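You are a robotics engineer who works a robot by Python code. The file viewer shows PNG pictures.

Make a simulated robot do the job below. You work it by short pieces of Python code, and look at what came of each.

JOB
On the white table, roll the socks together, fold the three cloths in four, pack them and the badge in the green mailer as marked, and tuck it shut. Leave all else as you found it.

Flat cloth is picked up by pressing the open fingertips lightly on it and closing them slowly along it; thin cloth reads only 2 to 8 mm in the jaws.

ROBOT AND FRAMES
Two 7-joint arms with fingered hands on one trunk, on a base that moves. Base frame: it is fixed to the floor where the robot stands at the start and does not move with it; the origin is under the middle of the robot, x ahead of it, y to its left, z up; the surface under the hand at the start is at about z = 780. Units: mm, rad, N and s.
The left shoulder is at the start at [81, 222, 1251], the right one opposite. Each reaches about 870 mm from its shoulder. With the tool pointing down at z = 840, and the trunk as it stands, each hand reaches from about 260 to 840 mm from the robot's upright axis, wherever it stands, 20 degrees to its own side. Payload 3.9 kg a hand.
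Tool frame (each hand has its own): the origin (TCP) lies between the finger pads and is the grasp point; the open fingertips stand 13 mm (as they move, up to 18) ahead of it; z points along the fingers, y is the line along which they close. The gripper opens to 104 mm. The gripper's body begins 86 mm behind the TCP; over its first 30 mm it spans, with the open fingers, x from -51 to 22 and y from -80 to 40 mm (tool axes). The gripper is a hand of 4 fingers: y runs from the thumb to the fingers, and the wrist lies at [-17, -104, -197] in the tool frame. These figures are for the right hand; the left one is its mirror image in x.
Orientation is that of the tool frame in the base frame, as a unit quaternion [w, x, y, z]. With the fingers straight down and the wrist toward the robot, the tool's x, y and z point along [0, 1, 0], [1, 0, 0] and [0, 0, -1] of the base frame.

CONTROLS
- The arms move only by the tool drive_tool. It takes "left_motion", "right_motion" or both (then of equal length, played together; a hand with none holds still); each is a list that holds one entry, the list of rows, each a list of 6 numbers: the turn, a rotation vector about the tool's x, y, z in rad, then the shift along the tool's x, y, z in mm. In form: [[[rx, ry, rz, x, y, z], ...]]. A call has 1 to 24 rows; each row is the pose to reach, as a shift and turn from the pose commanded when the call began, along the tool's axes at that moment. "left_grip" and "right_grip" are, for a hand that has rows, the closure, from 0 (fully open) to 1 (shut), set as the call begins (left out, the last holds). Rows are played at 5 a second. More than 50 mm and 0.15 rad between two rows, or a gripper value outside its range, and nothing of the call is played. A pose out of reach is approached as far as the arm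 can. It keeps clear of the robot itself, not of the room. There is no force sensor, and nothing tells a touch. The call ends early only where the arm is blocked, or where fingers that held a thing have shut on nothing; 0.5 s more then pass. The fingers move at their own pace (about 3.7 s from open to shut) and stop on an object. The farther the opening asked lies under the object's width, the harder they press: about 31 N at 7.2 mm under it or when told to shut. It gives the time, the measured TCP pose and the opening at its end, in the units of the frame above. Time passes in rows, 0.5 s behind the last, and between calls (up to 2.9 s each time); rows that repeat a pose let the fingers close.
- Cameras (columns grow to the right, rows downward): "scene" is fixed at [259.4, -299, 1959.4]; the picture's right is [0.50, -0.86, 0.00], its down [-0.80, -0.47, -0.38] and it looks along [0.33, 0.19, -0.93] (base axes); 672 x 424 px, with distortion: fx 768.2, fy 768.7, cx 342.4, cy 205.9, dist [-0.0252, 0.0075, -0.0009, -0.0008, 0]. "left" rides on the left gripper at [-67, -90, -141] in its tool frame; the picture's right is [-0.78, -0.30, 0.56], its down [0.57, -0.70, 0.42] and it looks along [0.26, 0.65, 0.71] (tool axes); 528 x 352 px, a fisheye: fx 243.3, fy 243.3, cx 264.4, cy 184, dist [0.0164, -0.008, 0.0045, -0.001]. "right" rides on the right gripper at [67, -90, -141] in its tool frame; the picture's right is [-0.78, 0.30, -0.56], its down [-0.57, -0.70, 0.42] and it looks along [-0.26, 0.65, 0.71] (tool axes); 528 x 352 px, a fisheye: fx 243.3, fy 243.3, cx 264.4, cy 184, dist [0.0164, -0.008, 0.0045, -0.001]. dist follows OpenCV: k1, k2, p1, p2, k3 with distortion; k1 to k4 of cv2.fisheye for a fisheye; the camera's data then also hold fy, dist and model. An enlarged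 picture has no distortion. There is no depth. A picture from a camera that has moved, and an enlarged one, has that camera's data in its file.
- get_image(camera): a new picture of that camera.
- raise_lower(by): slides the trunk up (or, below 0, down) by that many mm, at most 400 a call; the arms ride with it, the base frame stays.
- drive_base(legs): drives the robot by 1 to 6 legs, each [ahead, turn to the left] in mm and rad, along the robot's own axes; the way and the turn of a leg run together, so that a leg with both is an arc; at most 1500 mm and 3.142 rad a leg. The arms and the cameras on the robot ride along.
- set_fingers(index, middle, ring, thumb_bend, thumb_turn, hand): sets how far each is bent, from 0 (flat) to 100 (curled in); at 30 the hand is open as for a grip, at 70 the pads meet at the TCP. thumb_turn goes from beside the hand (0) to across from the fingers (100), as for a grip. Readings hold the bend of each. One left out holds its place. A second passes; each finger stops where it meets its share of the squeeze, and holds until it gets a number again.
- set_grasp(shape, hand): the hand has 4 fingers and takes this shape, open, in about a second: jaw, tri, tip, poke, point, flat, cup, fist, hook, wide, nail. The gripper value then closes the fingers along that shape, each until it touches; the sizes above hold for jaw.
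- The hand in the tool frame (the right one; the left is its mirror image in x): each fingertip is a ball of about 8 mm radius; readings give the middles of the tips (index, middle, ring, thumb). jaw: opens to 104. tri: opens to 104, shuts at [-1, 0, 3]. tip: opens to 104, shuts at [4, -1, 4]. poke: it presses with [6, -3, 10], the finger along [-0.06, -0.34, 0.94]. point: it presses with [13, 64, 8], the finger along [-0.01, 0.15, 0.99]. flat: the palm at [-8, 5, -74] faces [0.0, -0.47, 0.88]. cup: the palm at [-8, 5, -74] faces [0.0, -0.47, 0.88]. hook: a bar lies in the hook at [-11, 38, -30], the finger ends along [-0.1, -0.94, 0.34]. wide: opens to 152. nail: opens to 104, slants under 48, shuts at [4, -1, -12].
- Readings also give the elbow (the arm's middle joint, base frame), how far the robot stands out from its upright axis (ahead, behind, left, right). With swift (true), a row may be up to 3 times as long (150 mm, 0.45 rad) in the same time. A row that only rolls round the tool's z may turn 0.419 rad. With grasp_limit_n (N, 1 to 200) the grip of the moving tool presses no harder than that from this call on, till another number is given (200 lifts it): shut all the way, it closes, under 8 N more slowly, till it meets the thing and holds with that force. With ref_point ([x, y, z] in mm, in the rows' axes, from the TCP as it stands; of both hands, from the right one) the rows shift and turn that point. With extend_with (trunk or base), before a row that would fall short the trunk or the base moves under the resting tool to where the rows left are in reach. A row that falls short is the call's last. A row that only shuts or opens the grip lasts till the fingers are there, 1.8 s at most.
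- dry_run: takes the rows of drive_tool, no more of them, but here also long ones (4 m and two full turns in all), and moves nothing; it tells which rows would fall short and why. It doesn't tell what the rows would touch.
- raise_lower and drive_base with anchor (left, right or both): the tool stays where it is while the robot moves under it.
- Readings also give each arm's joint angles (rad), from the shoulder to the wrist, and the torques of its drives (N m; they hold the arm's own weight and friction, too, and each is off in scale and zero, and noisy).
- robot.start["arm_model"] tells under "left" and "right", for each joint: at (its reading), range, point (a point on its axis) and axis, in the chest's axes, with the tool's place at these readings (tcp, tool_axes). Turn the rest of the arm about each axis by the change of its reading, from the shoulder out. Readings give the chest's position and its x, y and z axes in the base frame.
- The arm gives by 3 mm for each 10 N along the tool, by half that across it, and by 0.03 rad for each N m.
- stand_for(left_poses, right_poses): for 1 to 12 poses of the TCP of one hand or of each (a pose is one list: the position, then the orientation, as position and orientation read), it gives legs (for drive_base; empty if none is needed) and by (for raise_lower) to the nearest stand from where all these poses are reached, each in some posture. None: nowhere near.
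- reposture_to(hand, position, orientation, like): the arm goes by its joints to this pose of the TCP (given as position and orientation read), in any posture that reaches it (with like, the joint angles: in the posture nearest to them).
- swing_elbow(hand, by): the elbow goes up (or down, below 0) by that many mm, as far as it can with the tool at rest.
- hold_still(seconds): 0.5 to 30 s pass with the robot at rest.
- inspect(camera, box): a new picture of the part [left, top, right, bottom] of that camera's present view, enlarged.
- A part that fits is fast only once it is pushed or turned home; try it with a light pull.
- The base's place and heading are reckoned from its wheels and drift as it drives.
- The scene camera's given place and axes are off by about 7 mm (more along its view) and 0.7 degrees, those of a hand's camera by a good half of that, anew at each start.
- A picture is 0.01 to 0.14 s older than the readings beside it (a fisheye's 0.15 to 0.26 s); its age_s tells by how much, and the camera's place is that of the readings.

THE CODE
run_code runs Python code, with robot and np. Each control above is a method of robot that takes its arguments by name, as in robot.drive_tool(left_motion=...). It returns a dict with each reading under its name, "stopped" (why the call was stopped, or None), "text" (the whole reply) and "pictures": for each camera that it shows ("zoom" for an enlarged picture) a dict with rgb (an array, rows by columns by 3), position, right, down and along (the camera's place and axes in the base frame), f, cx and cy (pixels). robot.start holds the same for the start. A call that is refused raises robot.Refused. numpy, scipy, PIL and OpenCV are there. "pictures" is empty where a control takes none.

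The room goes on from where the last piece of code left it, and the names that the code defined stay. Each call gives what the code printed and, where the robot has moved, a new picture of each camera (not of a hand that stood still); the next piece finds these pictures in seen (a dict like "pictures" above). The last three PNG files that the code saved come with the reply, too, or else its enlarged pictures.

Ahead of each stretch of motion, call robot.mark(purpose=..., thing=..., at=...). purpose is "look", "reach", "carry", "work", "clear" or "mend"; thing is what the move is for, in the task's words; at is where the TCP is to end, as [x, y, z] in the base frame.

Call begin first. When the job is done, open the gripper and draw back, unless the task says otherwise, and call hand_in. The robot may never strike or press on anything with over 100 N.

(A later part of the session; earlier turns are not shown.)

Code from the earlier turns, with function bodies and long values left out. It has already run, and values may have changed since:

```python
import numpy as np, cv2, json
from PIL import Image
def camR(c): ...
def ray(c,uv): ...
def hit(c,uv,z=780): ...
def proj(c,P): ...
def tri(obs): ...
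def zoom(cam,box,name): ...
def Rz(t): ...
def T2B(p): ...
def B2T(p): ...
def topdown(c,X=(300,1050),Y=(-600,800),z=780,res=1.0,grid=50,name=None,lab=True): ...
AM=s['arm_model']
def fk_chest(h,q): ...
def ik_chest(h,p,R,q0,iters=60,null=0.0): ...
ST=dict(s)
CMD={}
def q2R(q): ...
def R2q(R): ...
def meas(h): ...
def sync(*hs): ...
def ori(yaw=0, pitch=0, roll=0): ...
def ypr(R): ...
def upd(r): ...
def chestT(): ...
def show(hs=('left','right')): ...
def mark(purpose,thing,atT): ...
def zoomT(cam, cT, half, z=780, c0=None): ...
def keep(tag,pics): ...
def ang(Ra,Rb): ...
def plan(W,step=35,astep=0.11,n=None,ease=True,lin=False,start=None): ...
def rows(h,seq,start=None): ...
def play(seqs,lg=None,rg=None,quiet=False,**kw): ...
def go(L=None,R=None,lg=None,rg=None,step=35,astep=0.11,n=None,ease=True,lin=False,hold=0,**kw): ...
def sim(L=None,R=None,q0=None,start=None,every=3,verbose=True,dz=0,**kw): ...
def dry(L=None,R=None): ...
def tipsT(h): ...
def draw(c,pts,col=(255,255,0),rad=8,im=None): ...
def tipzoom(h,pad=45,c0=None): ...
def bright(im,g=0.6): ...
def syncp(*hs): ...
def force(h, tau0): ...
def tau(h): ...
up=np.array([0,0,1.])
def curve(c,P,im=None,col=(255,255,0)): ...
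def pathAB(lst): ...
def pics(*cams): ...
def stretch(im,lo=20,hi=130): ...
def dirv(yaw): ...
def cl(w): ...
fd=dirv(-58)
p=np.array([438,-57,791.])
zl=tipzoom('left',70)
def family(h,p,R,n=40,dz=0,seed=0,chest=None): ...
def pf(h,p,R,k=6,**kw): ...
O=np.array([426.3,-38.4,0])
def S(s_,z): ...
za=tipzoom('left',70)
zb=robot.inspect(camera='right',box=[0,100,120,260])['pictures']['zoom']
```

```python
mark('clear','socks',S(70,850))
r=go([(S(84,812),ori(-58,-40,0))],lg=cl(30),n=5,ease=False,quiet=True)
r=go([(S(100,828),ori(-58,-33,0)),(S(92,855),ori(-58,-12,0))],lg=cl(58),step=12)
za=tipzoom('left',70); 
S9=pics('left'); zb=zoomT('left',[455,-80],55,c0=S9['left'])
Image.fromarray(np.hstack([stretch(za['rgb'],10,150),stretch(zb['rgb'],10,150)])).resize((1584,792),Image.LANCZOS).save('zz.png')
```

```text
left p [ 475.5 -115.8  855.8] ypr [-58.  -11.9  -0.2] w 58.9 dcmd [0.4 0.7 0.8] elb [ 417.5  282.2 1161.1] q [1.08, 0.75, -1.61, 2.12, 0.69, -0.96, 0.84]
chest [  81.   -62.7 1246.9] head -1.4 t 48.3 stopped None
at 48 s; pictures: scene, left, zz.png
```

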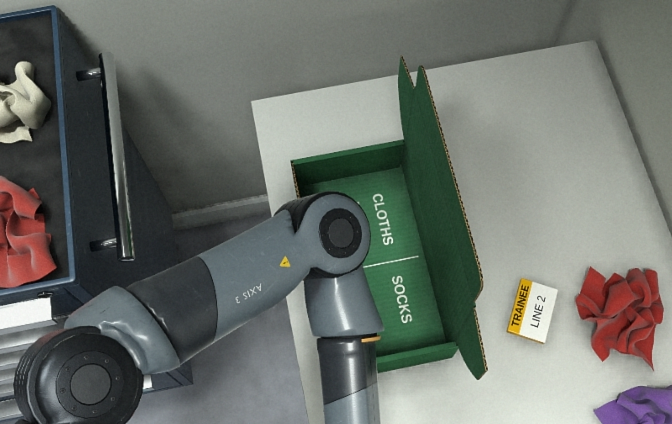

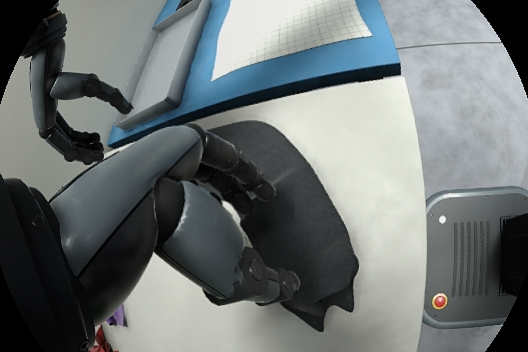

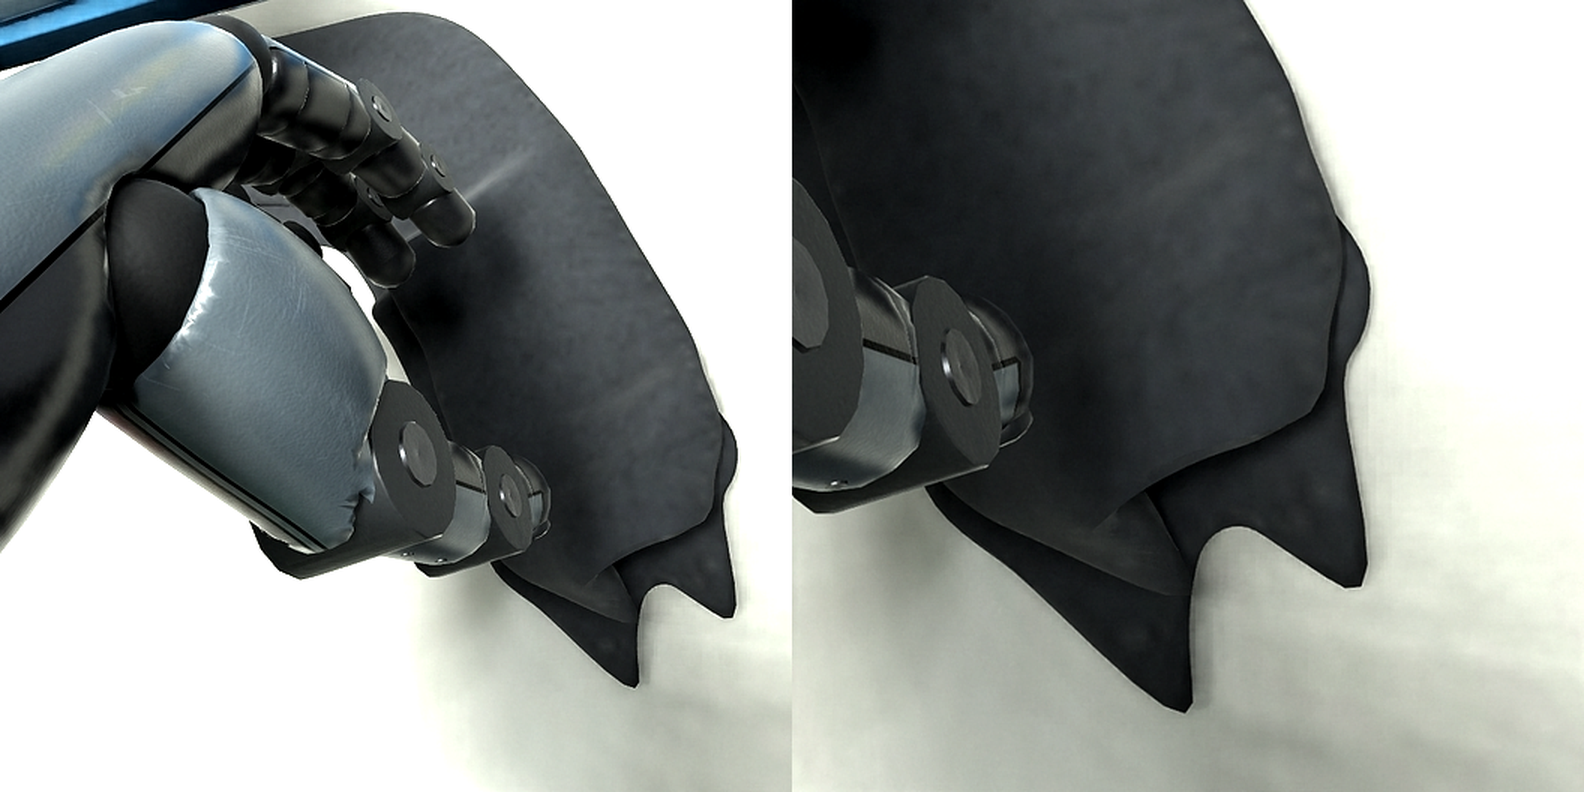

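```python
def sl(P):
    P=np.atleast_2d(P); lat=np.array([-fd[1],fd[0],0]); return np.c_[(P-O)@fd,(P-O)@lat]
px=(np.array([[1355,585],[1187,710],[1235,527],[1150,492],[1315,410],[1185,590],[935,490],[1368,280],[1245,10]])-[792,0])/1.5
P=B2T(hit(zb,px,784)); print(P); print(sl(P))
px=np.array([[480,35],[600,160],[400,12],[375,310]])/1.5
P=B2T(hit(za,px,784)); print(P); print(sl(P))
```

```text
[[ 418.7  -47.6  784. ]
 [ 444.3  -25.1  784. ]
 [ 436.5  -52.5  784. ]
 [ 450.2  -55.3  784. ]
 [ 423.7  -71.6  784. ]
 [ 444.5  -41.9  784. ]
 [ 489.3  -49.2  784. ]
 [ 414.9  -92.1  784. ]
 [ 433.3 -135.8  784. ]]
[[  3.8 -11.4]
 [ -1.7  22.3]
 [ 17.3   1.2]
 [ 27.   11.3]
 [ 26.7 -19.8]
 [ 12.6  13.6]
 [ 42.6  47.7]
 [ 39.5 -38.1]
 [ 86.3 -45.6]]
[[ 506.8 -244.7  784. ]
 [ 455.9 -184.6  784. ]
 [ 548.1 -264.8  784. ]
 [ 546.2 -131.1  784. ]]
[[217.6 -41. ]
 [139.7 -52.4]
 [256.5 -16.7]
 [142.2  52.5]]
at 48 s; pictures: none, as the robot has not moved
```

```python
lat=np.array([-fd[1],fd[0],0])
def S(s_,z,l=0): return O+fd*s_+up*z+lat*l
mark('reach','socks',S(64,792,-3))
syncp('left'); t0={h:tau(h) for h in CMD}
r=go([(S(66,825,-3),ori(-58,0,-3)),(S(64,792,-3),ori(-58,2,-3))],lg=cl(47),step=12)
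print(tipsT('left')[:,2],force('left',t0['left']))
mark('work','socks',S(100,830,-3))
r=go([(S(86,792,-3),None)],lg=1,n=8,ease=False,hold=2)
print(ST['left_fingertips'])
r=go([(S(89,810,-3),ori(-58,-5,-2)),(S(100,832,-3),ori(-58,-18,0))],step=10)
za=tipzoom('left',80)
Image.fromarray(stretch(za['rgb'],10,150)).resize((792,792),Image.LANCZOS).save('zz.png')
```

```text
left p [456.7 -95.4 795.6] ypr [-57.9   1.7  -3. ] w 45.6 dcmd [-1.  -1.1  3.6] elb [ 350.9  331.9 1107. ] q [0.75, 0.86, -1.62, 2.06, 0.2, -0.64, 0.92]
chest [  80.5  -63.1 1246.3] head -1.4 t 50.3 stopped None
[792.7 792.1 793.8 791.4] [ 5.7 -2.1  6. ]
left p [ 468.6 -115.1  796.1] ypr [-58.    2.1  -3.1] w 0.3 dcmd [-0.8 -2.2  4.1] elb [ 361.8  315.5 1102. ] q [0.78, 0.8, -1.61, 2.01, 0.24, -0.65, 0.92]
chest [  80.5  -63.3 1246.2] head -1.4 t 52.9 stopped None
[[-7.0, 3.1, 5.3], [11.3, 2.5, 4.0], [28.8, -0.6, -0.2], [2.0, -18.5, 3.3]]
left p [ 476.7 -125.4  831.1] ypr [-57.9 -18.1  -0.3] w 0.0 dcmd [-0.  -0.6 -0.9] elb [ 431.8  248.3 1159.2] q [1.12, 0.63, -1.65, 1.99, 0.81, -1.0, 0.81]
chest [  81.   -63.2 1247.8] head -1.4 t 54.7 stopped None
at 55 s; pictures: scene, left, zz.png
```

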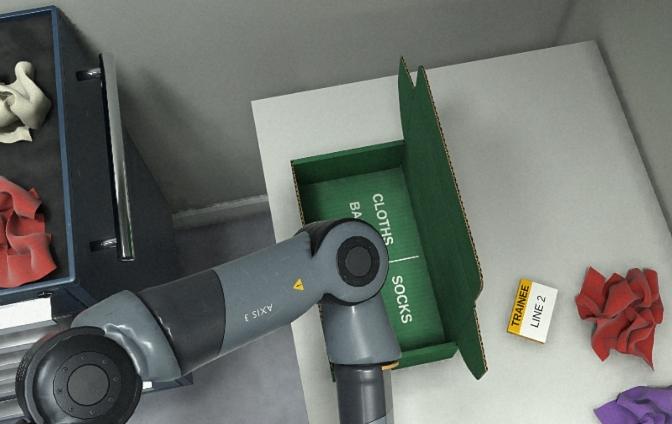

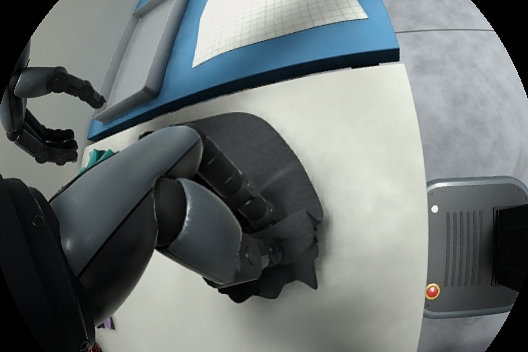

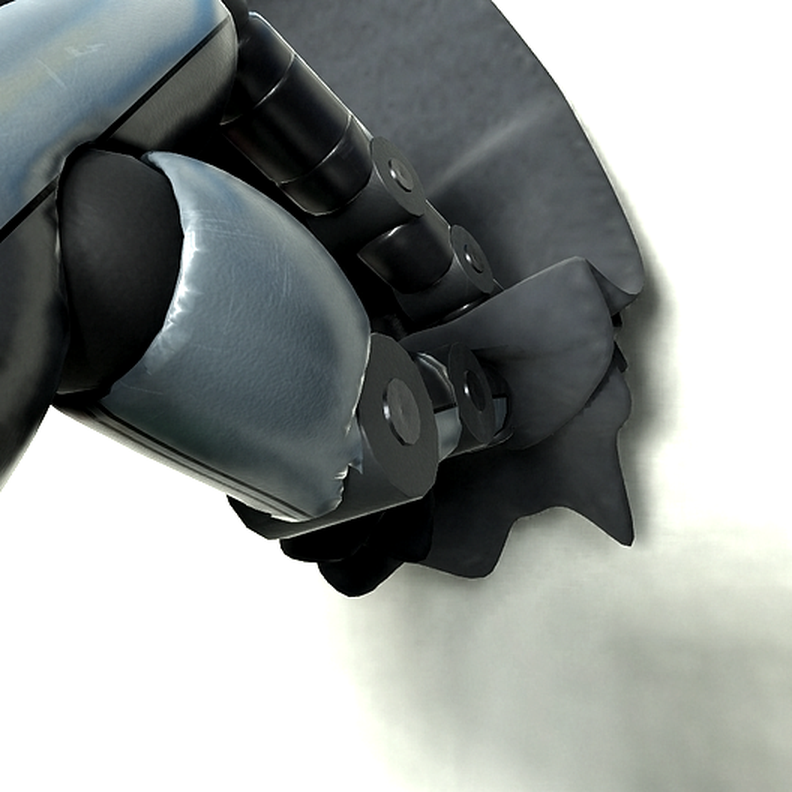

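```python
px=np.array([[632,545],[485,577],[645,290]])/1.5
for z in (784,800,815): print(z,sl(B2T(hit(za,px,z))))
c0=pics('right')['right']; print(proj(c0,T2B(S(95,800))))
zb=robot.inspect(camera='right',box=[0,110,60,200])['pictures']['zoom']
zc=robot.inspect(camera='right',box=[0,60,130,280])['pictures']['zoom']
Image.fromarray(np.hstack([stretch(zb['rgb'],10,190),stretch(zc['rgb'],10,190)])).resize((1584,792),Image.LANCZOS).save('zz.png')
```

```text
784 [[ 41.   -2.5]
 [ 50.5  37.3]
 [ 91.3 -39. ]]
800 [[ 42.4  -7.7]
 [ 51.1  29.1]
 [ 88.8 -41.4]]
815 [[ 43.6 -12.6]
 [ 51.7  21.4]
 [ 86.4 -43.6]]
[ -5.9 195.8]
at 55 s; pictures: zz.png
```

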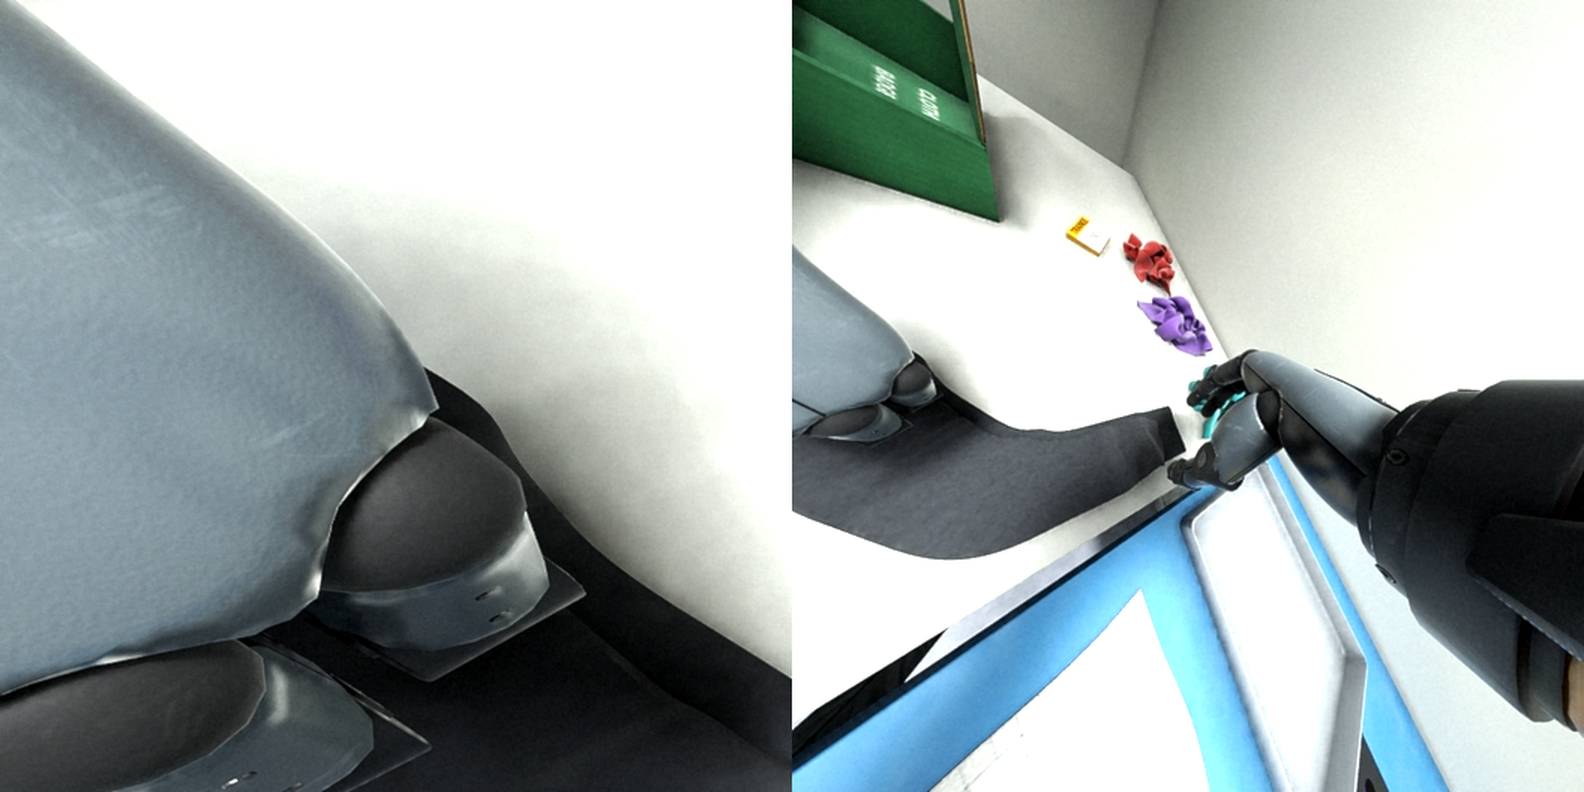

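```python
def gaps(h):
    t=np.array(ST[h+'_fingertips']); return np.linalg.norm(t[:3]-t[3],axis=1)-16
print(ST['left_fingertips'],gaps('left'))
zb=robot.inspect(camera='left',box=[255,195,345,305])['pictures']['zoom']
Image.fromarray(stretch(zb['rgb'],5,110)).resize((1056,1056),Image.LANCZOS).save('zz.png')
```

```text
[[-7.0, 3.1, 5.3], [11.3, 4.5, 3.7], [28.8, -0.6, -0.2], [2.2, -13.2, 2.1]] [ 3.   4.  13.5]
at 55 s; pictures: zz.png
```

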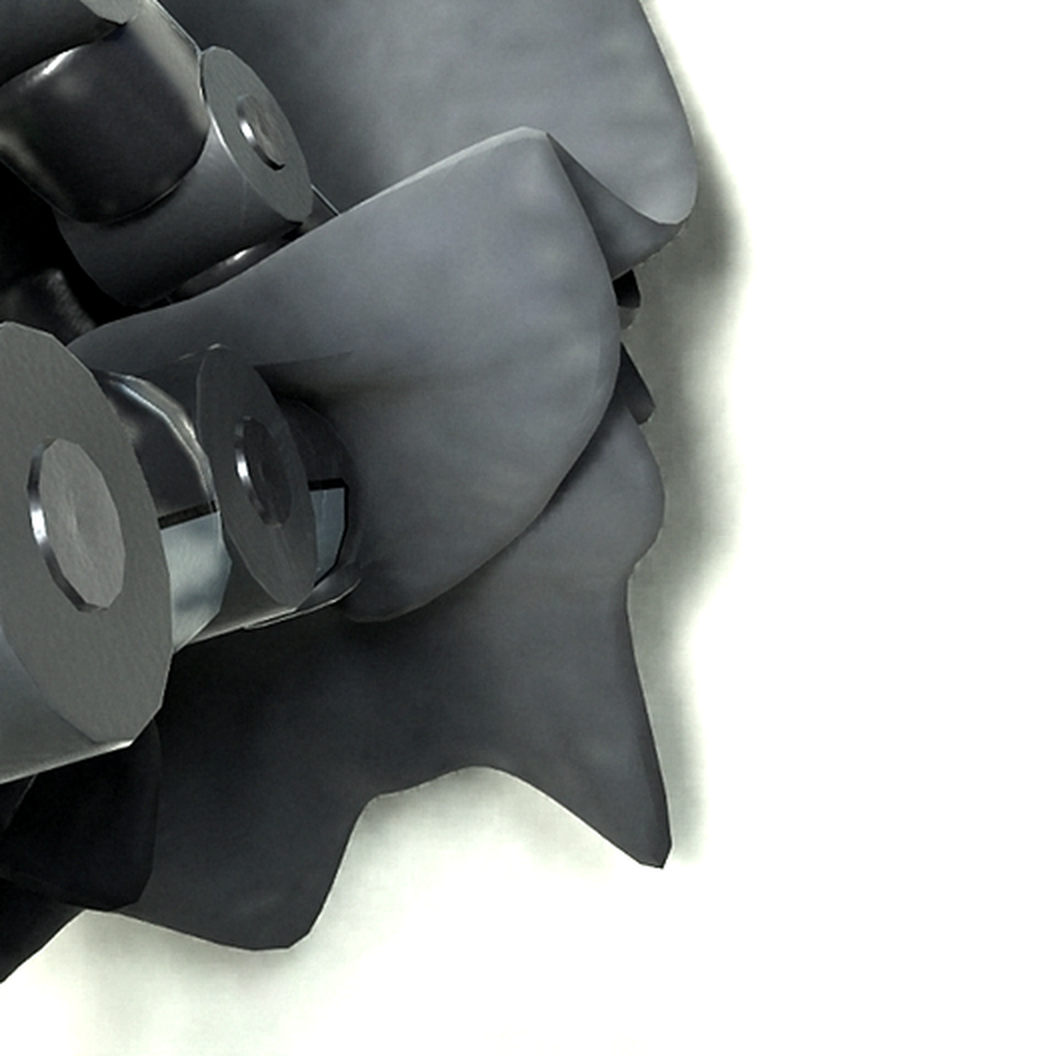

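```python
Rw=[([590,-330,895],ori(42,10,0)),([460,-365,862],ori(45,25,0))]
print(sim(R=Rw,every=4))
mark('clear','socks',Rw[-1][0])
syncp('right')
r=go(R=Rw,step=35)
mark('work','socks',S(130,808,-3))
r=go([(S(116,826,-3),ori(-58,-34,0)),(S(132,808,-3),ori(-58,-42,0))],step=9,astep=0.1)
def look2(name='zz',cT=None,half=70,lo=10,hi=150):
    P=pics(); cT=meas('left')[0] if cT is None else cT
    zs=[zoomT(h,cT,half,z=cT[2] if len(cT)>2 else 790,c0=P[h]) for h in('left','right')]
    Image.fromarray(np.hstack([stretch(z['rgb'],lo,hi) for z in zs])).resize((1408,704),Image.LANCZOS).save(name+'.png'); return zs
zs=look2(cT=S(110,795))
```

```text
r 0 [ 678.1 -251.7  899.9] [0.49, 0.88, -0.65, 1.8, 0.99, -0.96, 0.0] err 0.0 0.0 elb [ 289.8 -490.2 1091.5] wr [ 605.7 -335.2 1093.9]
r 4 [ 575.5 -336.4  893.4] [-0.05, 1.23, -0.34, 2.11, 1.28, -0.59, -0.28] err 0.0 0.0 elb [ 155.9 -557.3 1139.7] wr [ 481.4 -445.  1064.2]
r 8 [ 460. -365.  862.] [-0.66, 1.1, 0.09, 2.17, 1.98, -0.52, -1.19] err 0.0 0.0 elb [  29.3 -536.5 1146.4] wr [ 346.1 -502.6  996. ]
{'right': (array([-0.7,  1.1,  0.1,  2.2,  2. , -0.5, -1.2]), np.float64(0.16262766119006342))}
right p [ 459.8 -365.4  863.1] ypr [45.1 25.1  0. ] w 56.5 dcmd [-0.2 -0.4  1.1] elb [  24.2 -529.6 1136.7] q [-0.66, 1.06, 0.11, 2.18, 1.93, -0.56, -1.17]
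chest [  81.1  -63.3 1247.8] head -1.4 t 57.2 stopped None
left p [ 492.6 -152.7  807.6] ypr [-58.2 -42.5  -0.2] w 0.0 dcmd [-1.1 -0.8 -0.4] elb [ 444.9  122.8 1155. ] q [1.24, 0.22, -1.62, 1.44, 1.31, -1.29, 0.53]
chest [  81.1  -63.8 1247.8] head -1.4 t 58.8 stopped None
at 59 s; pictures: scene, right, left, zz.png
```

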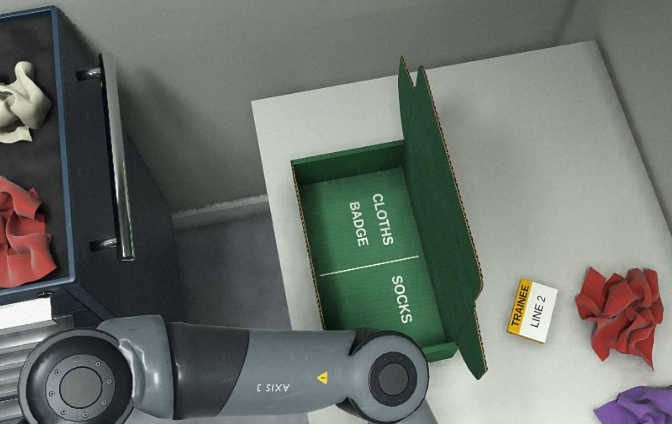

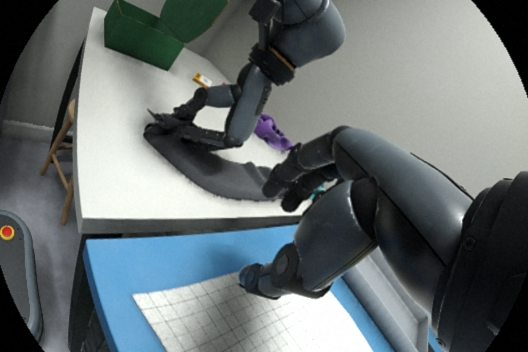

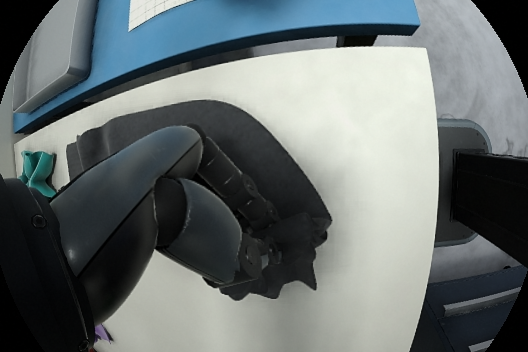

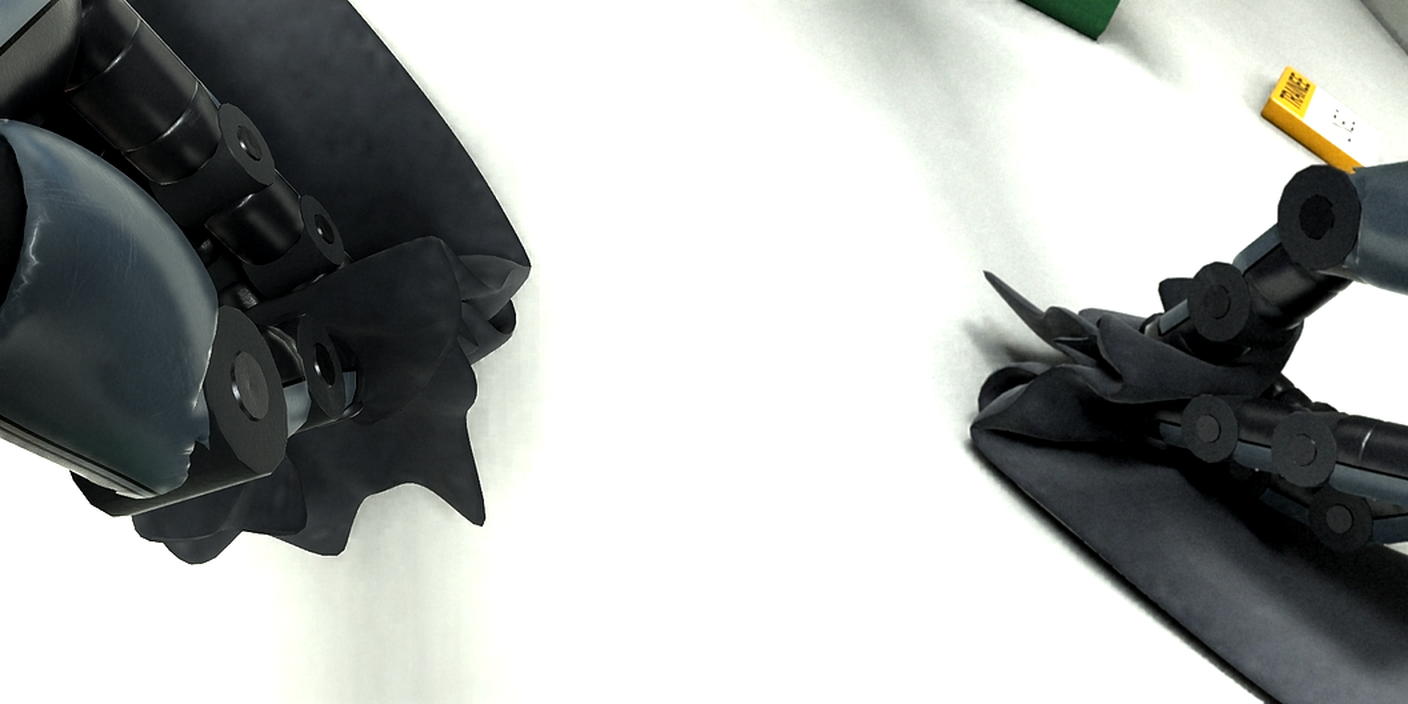

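```python
def finger_fixed(h,w0,w1,R1=None):
    # TCP that keeps the fingertips where they are while the opening goes from w0 to w1
    p,Ra=CMD[h]; R1=Ra if R1 is None else R1
    tip=p+Ra@[0,w0/2+8,4]; return tip-R1@[0,w1/2+8,4],R1
mark('clear','socks',S(110,830,-3))
p1,R1=finger_fixed('left',-6,56,ori(-58,-40,0)); print(sl(p1),p1)
r=go([(p1+up*1,R1)],lg=cl(56),n=10,ease=False)
zs=look2(cT=S(115,800))
```

```text
[[108.  -3.]] [ 481.  -131.6  827.9]
left p [ 480.2 -132.   828.7] ypr [-57.8 -40.4  -0.1] w 56.3 dcmd [-0.8 -0.4 -0.2] elb [ 452.2  159.6 1171.1] q [1.26, 0.35, -1.62, 1.65, 1.28, -1.28, 0.62]
chest [  81.   -63.3 1247.3] head -1.4 t 61.2 stopped None
at 61 s; pictures: scene, left, zz.png
```

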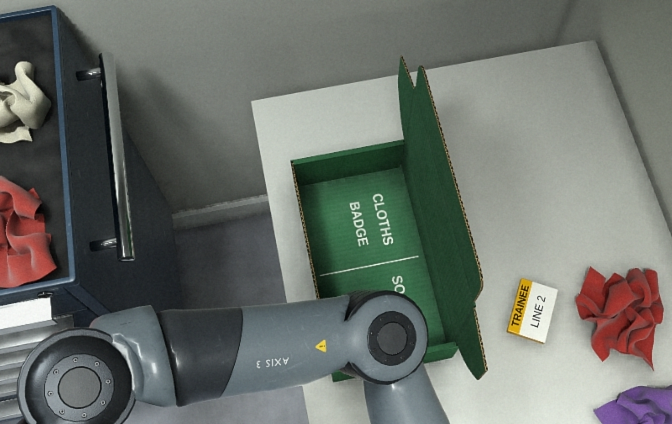

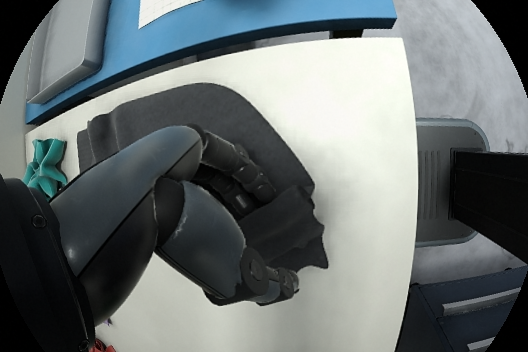

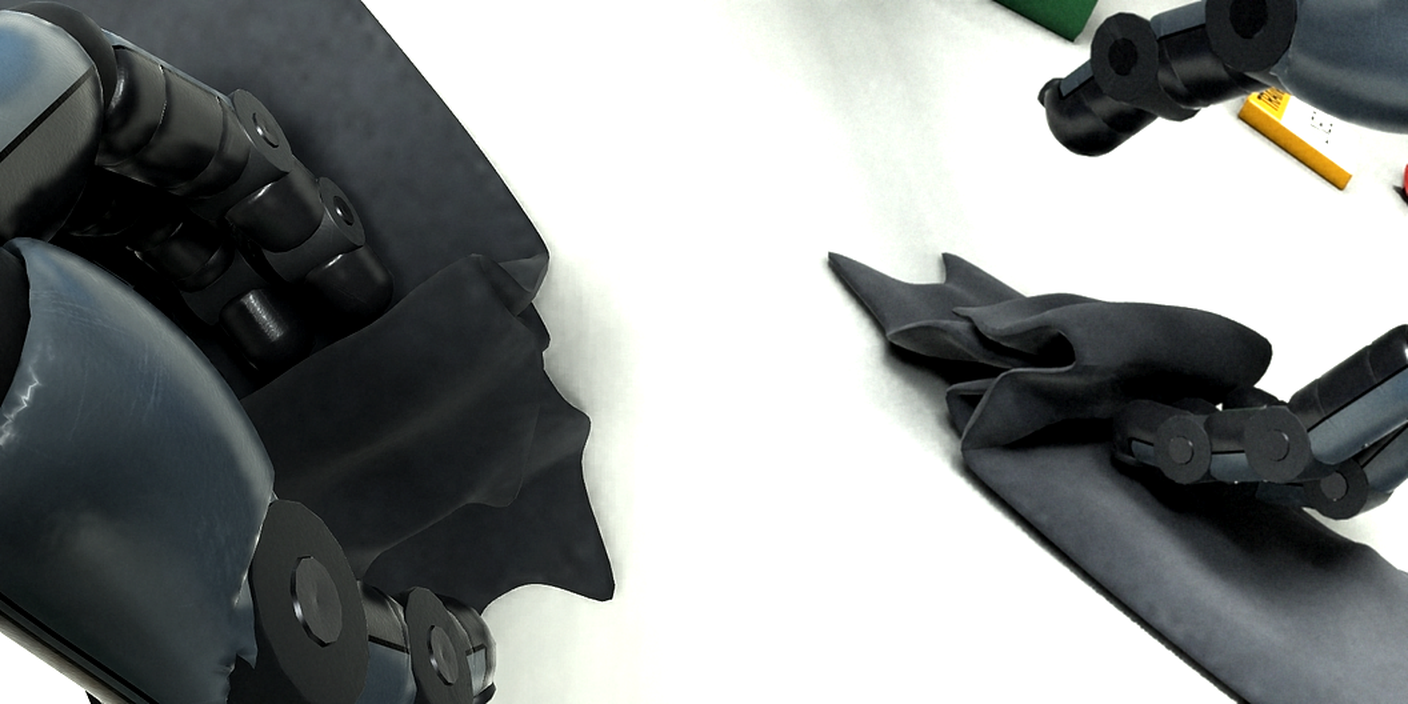

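```python
def t2(zs,a,b,sc_=704/528):
    x,e=tri([(zs[0],np.array(a)/sc_),(zs[1],(np.array(b)-[704,0])/sc_)]); x=B2T(x); return x,e
for nm,a,b in(('ear',(612,600),(828,253)),('apex',(478,255),(1003,372)),('fold',(548,258),(966,452)),('shoulder',(588,420),(890,335)),('upper tip',(500,505),(955,310))):
    x,e=t2(zs,a,b); print(nm,sl(x),x[2].round(1),e)
print(sl(tipsT('left')),tipsT('left')[:,2])
Image.fromarray(np.hstack([draw(z,tipsT('left'),im=stretch(z['rgb'],10,150)) for z in zs])).resize((1408,704),Image.LANCZOS).save('zz.png')
```

```text
ear [[ 44.2 -12.6]] 784.5 [6.6, 6.6]
apex [[119.9 -40.8]] 807.8 [0.8, 0.8]
fold [[116.1 -46.2]] 787.4 [6.5, 6.5]
shoulder [[ 81.9 -33.5]] 790.6 [5.5, 5.5]
upper tip [[76.2 -6.8]] 791.9 [5.2, 5.2]
[[132.1 -13.9]
 [133.2   7.7]
 [134.7  29.5]
 [ 77.5  -4.3]] [803.3 802.1 805.7 850.4]
at 61 s; pictures: zz.png
```

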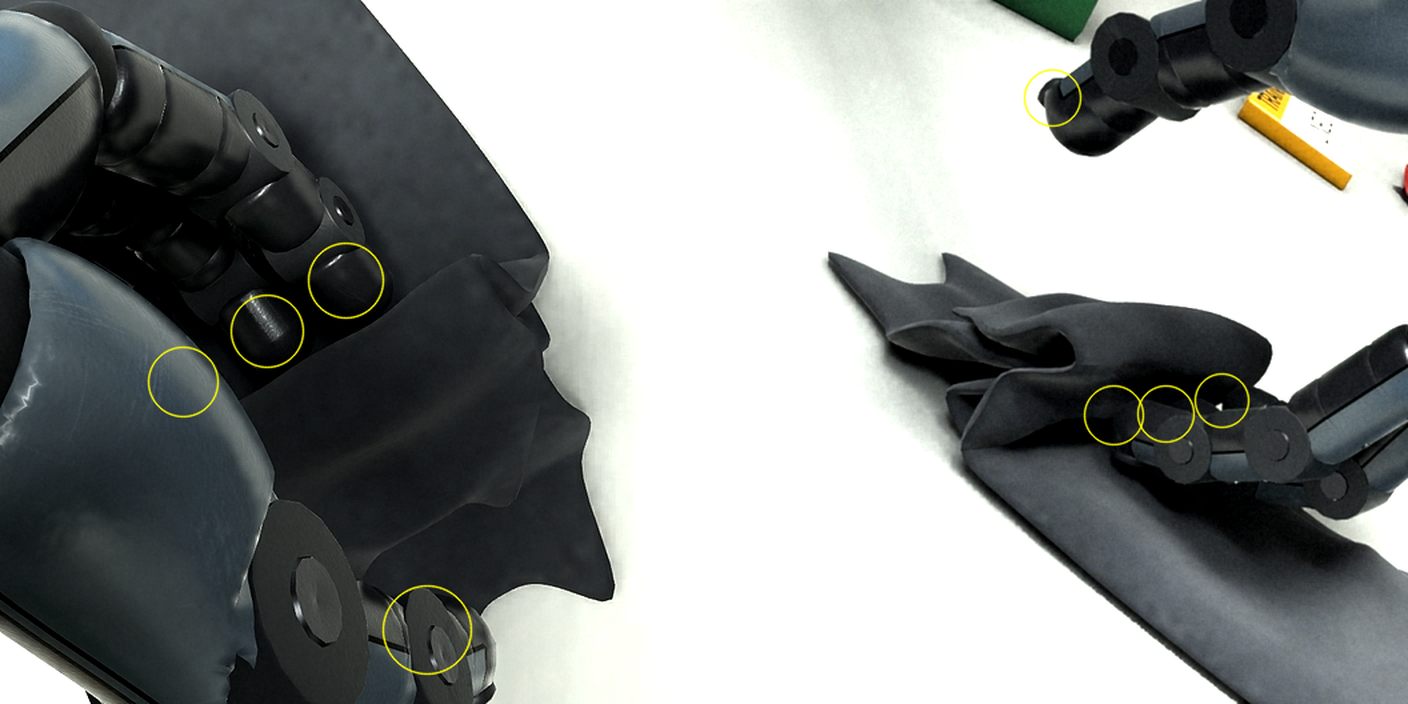

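```python
def ptips(Ts,Tz,Fs,Fz,l=0,roll=0,yaw=None):
    yaw=np.degrees(np.arctan2(fd[1],fd[0])) if yaw is None else yaw
    pt=np.degrees(np.arctan2(Fz-Tz,Fs-Ts)); Rr=ori(yaw,pt,roll)
    return S((Ts+Fs)/2,(Tz+Fz)/2,l)-Rr[:,2]*3.5,Rr
mark('reach','socks',S(88,797,-3))
w1=ptips(48,825,136,803,-3); w2=ptips(36,800,136,803,-2,-2); w3=ptips(37,788,136,802,-2,-2)
r=go([w1,w2,w3],lg=cl(84),step=10,astep=0.12)
print(sl(tipsT('left')),tipsT('left')[:,2])
zs=look2(cT=S(90,795))
```

```text
left p [ 470.1 -113.1  798.3] ypr [-58.1   7.9  -2. ] w 84.3 dcmd [-0.2 -0.8 -0.2] elb [ 343.1  329.5 1094.1] q [0.7, 0.84, -1.6, 2.0, 0.04, -0.56, 1.0]
chest [  81.1  -63.4 1246.8] head -1.4 t 63.6 stopped None
[[135.6 -14. ]
 [137.    7.7]
 [135.4  31.4]
 [ 36.1  -3.1]] [801.1 800.8 804.2 787.7]
at 64 s; pictures: scene, left, zz.png
```

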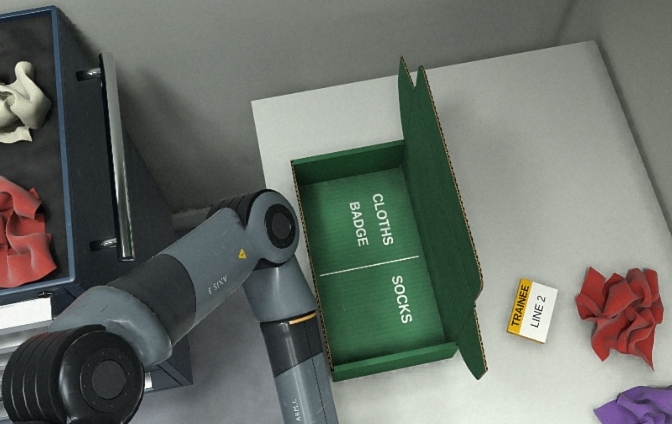

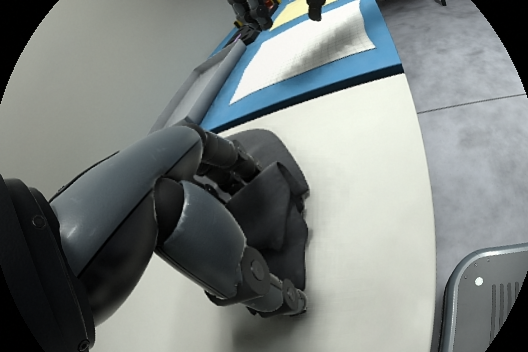

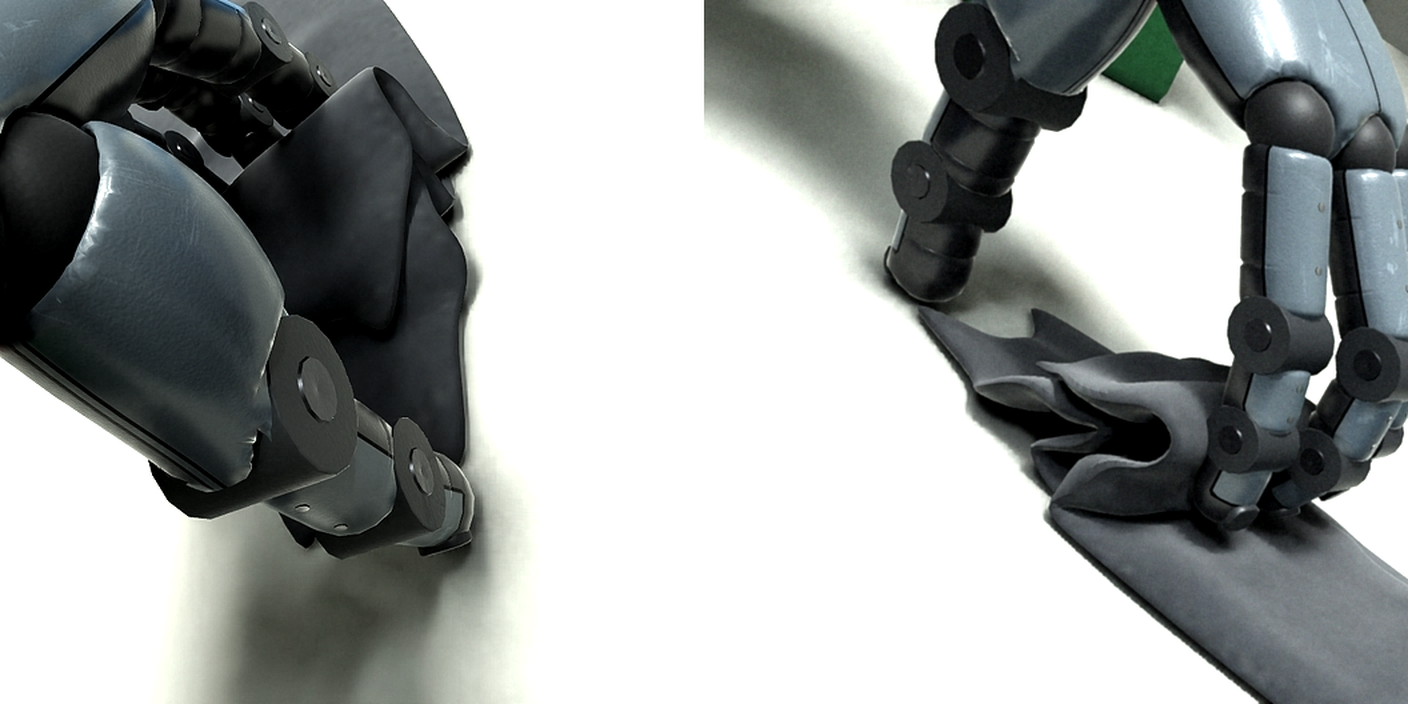

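```python
mark('work','socks',S(122,797,-2))
ws=[ptips(t,787.3,136,801-(t-37)/71*1.5,-2,-2) for t in(55,73,91,110)]
r=go(ws,lg=1,n=14,ease=False,lin=True,hold=2)
print(sl(tipsT('left')),tipsT('left')[:,2],gaps('left'))
zs=look2(cT=S(115,795))
```

```text
left p [ 486.1 -139.3  803.6] ypr [-57.9  22.4  -1.8] w 4.6 dcmd [-3.   3.2  7.1] elb [ 282.7  321.2 1038.9] q [0.41, 0.74, -1.35, 1.85, -0.3, -0.32, 1.03]
chest [  78.7  -61.5 1246.3] head -1.4 t 67.3 stopped None
[[106.2  -8.7]
 [112.    8. ]
 [118.   26.1]
 [ 93.1  -2.2]] [801.5 802.4 802.8 789. ] [ 3.2  9.3 24.2]
at 68 s; pictures: scene, left, zz.png
```

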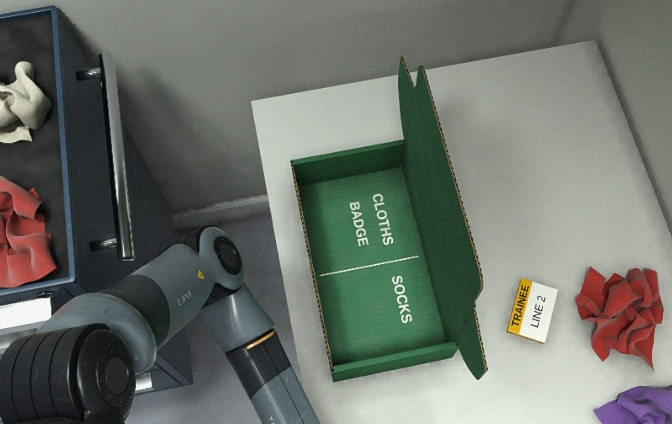

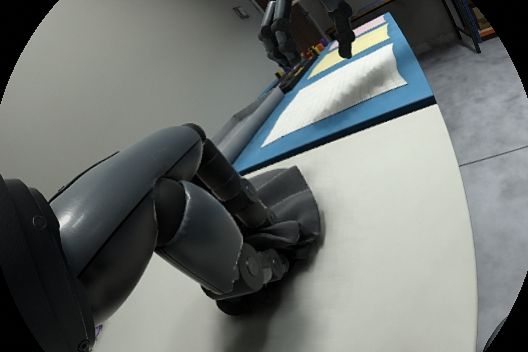

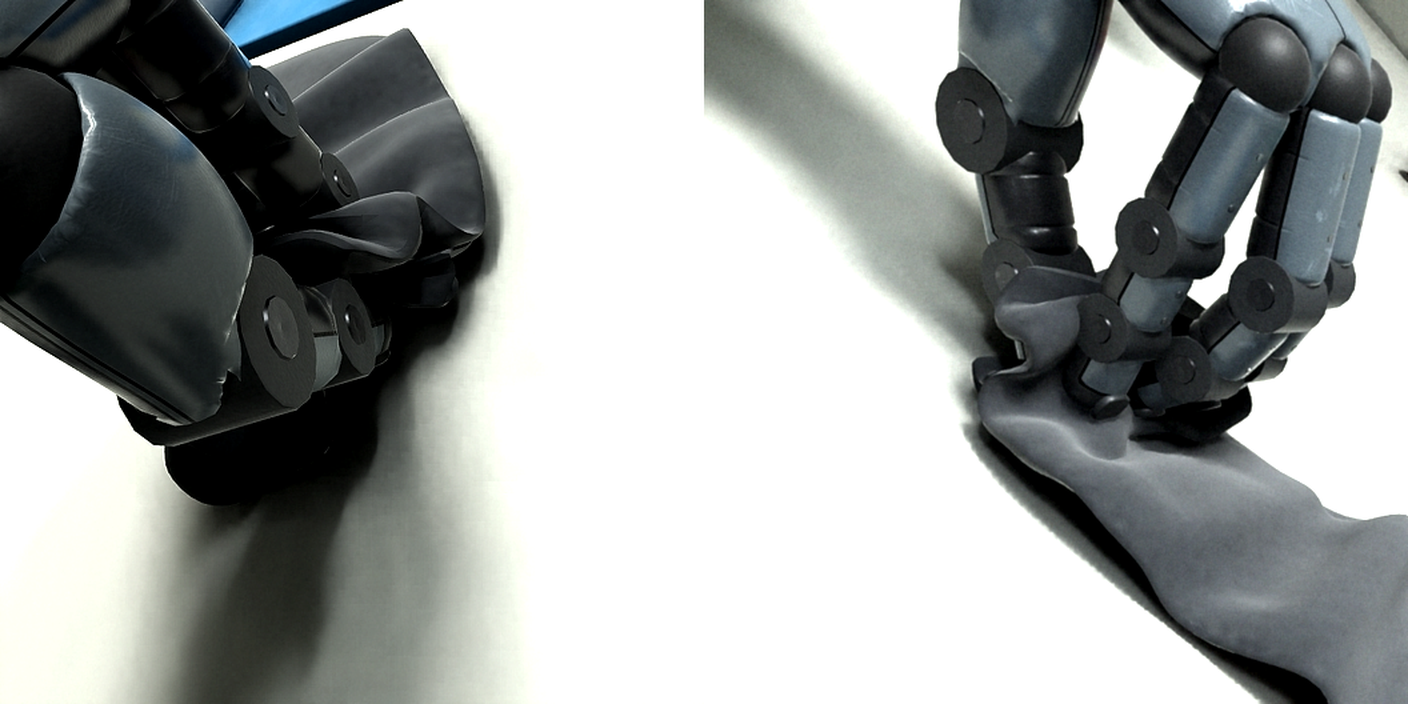

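```python
print(ST['left_fingertips'],ST['left_bend'],force('left',t0['left']))
P=pics(); zb=zoomT('right',S(170,790),110,c0=P['right'])
za=robot.inspect(camera='left',box=[200,150,350,320])['pictures']['zoom']
Image.fromarray(np.hstack([bright(stretch(za['rgb'],5,150),0.7),stretch(zb['rgb'],10,150)])).resize((1584,792),Image.LANCZOS).save('zz.png')
```

```text
[[-6.0, -11.0, -2.1], [10.7, -5.2, -1.2], [28.9, 0.5, 0.2], [0.7, -27.8, 4.3]] [75.0, 74.0, 72.0, 59.0, 100.0] [ 7.3 -1.  13.2]
at 68 s; pictures: zz.png
```

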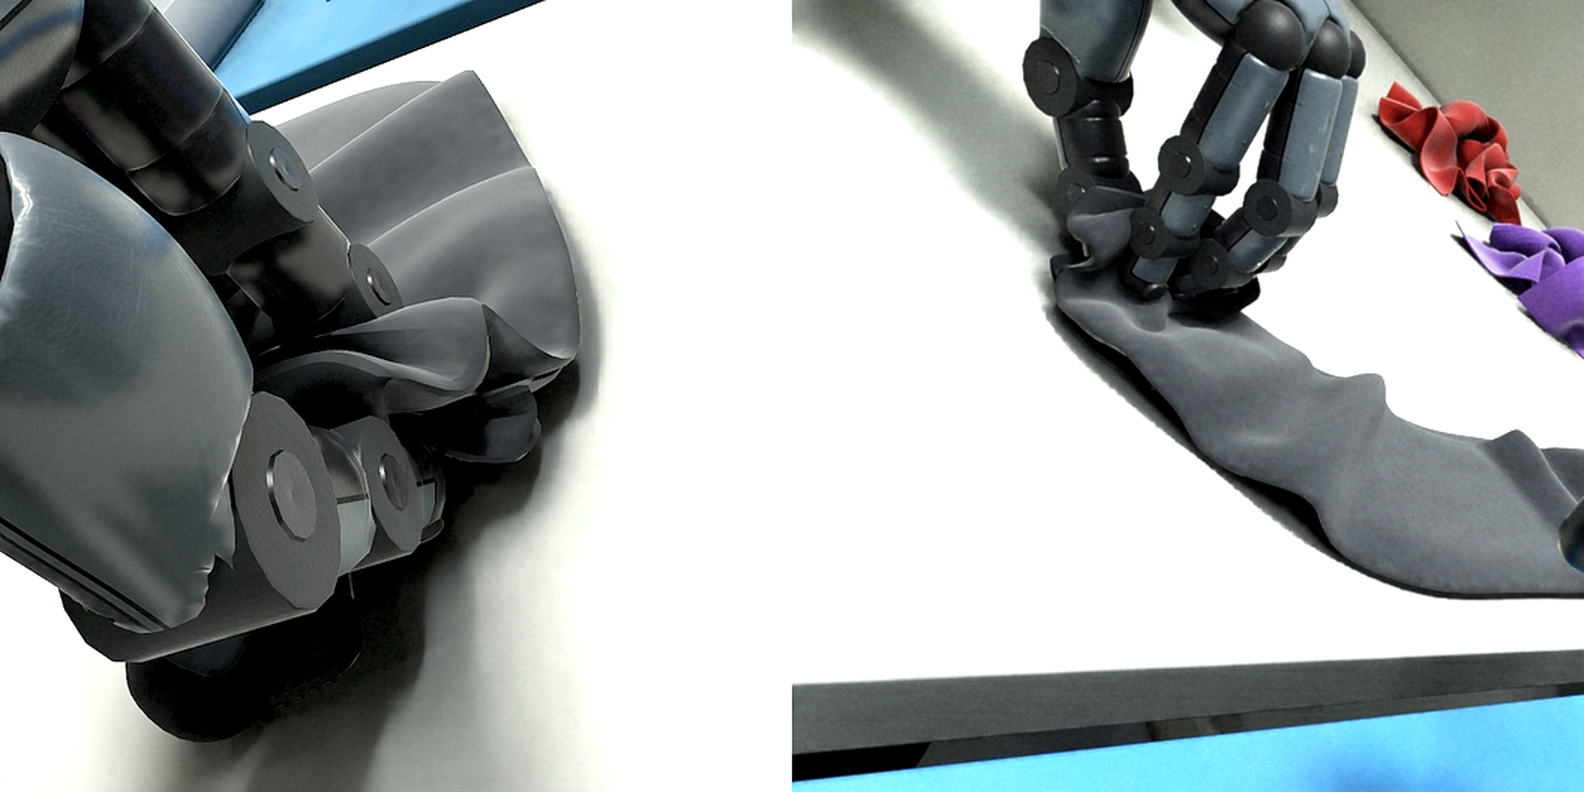

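```python
mark('work','socks',S(95,828,0))
r=go([(S(112,815,0),ori(-58,20,-2)),(S(92,826,0),ori(-58,10,-2))],step=8)
print(ST['left_fingertips'],gaps('left'))
P=pics(); zb=zoomT('right',S(140,790),110,c0=P['right'])
za=robot.inspect(camera='left',box=[200,150,350,320])['pictures']['zoom']
Image.fromarray(np.hstack([bright(stretch(za['rgb'],5,150),0.7),stretch(zb['rgb'],10,150)])).resize((1584,792),Image.LANCZOS).save('zz.png')
```

```text
left p [ 474.2 -116.6  825.7] ypr [-57.9   9.8  -2.1] w 0.0 dcmd [-0.9 -0.2 -0.3] elb [ 347.2  333.5 1107. ] q [0.73, 0.87, -1.58, 2.06, 0.03, -0.56, 1.03]
chest [  81.1  -63.5 1248. ] head -1.4 t 69.7 stopped None
[[-5.9, -5.4, 1.1], [10.7, -3.9, 2.0], [28.9, 0.5, 0.2], [2.1, -21.7, 2.4]] [ 2.2  3.8 18.9]
at 70 s; pictures: scene, left, zz.png
```

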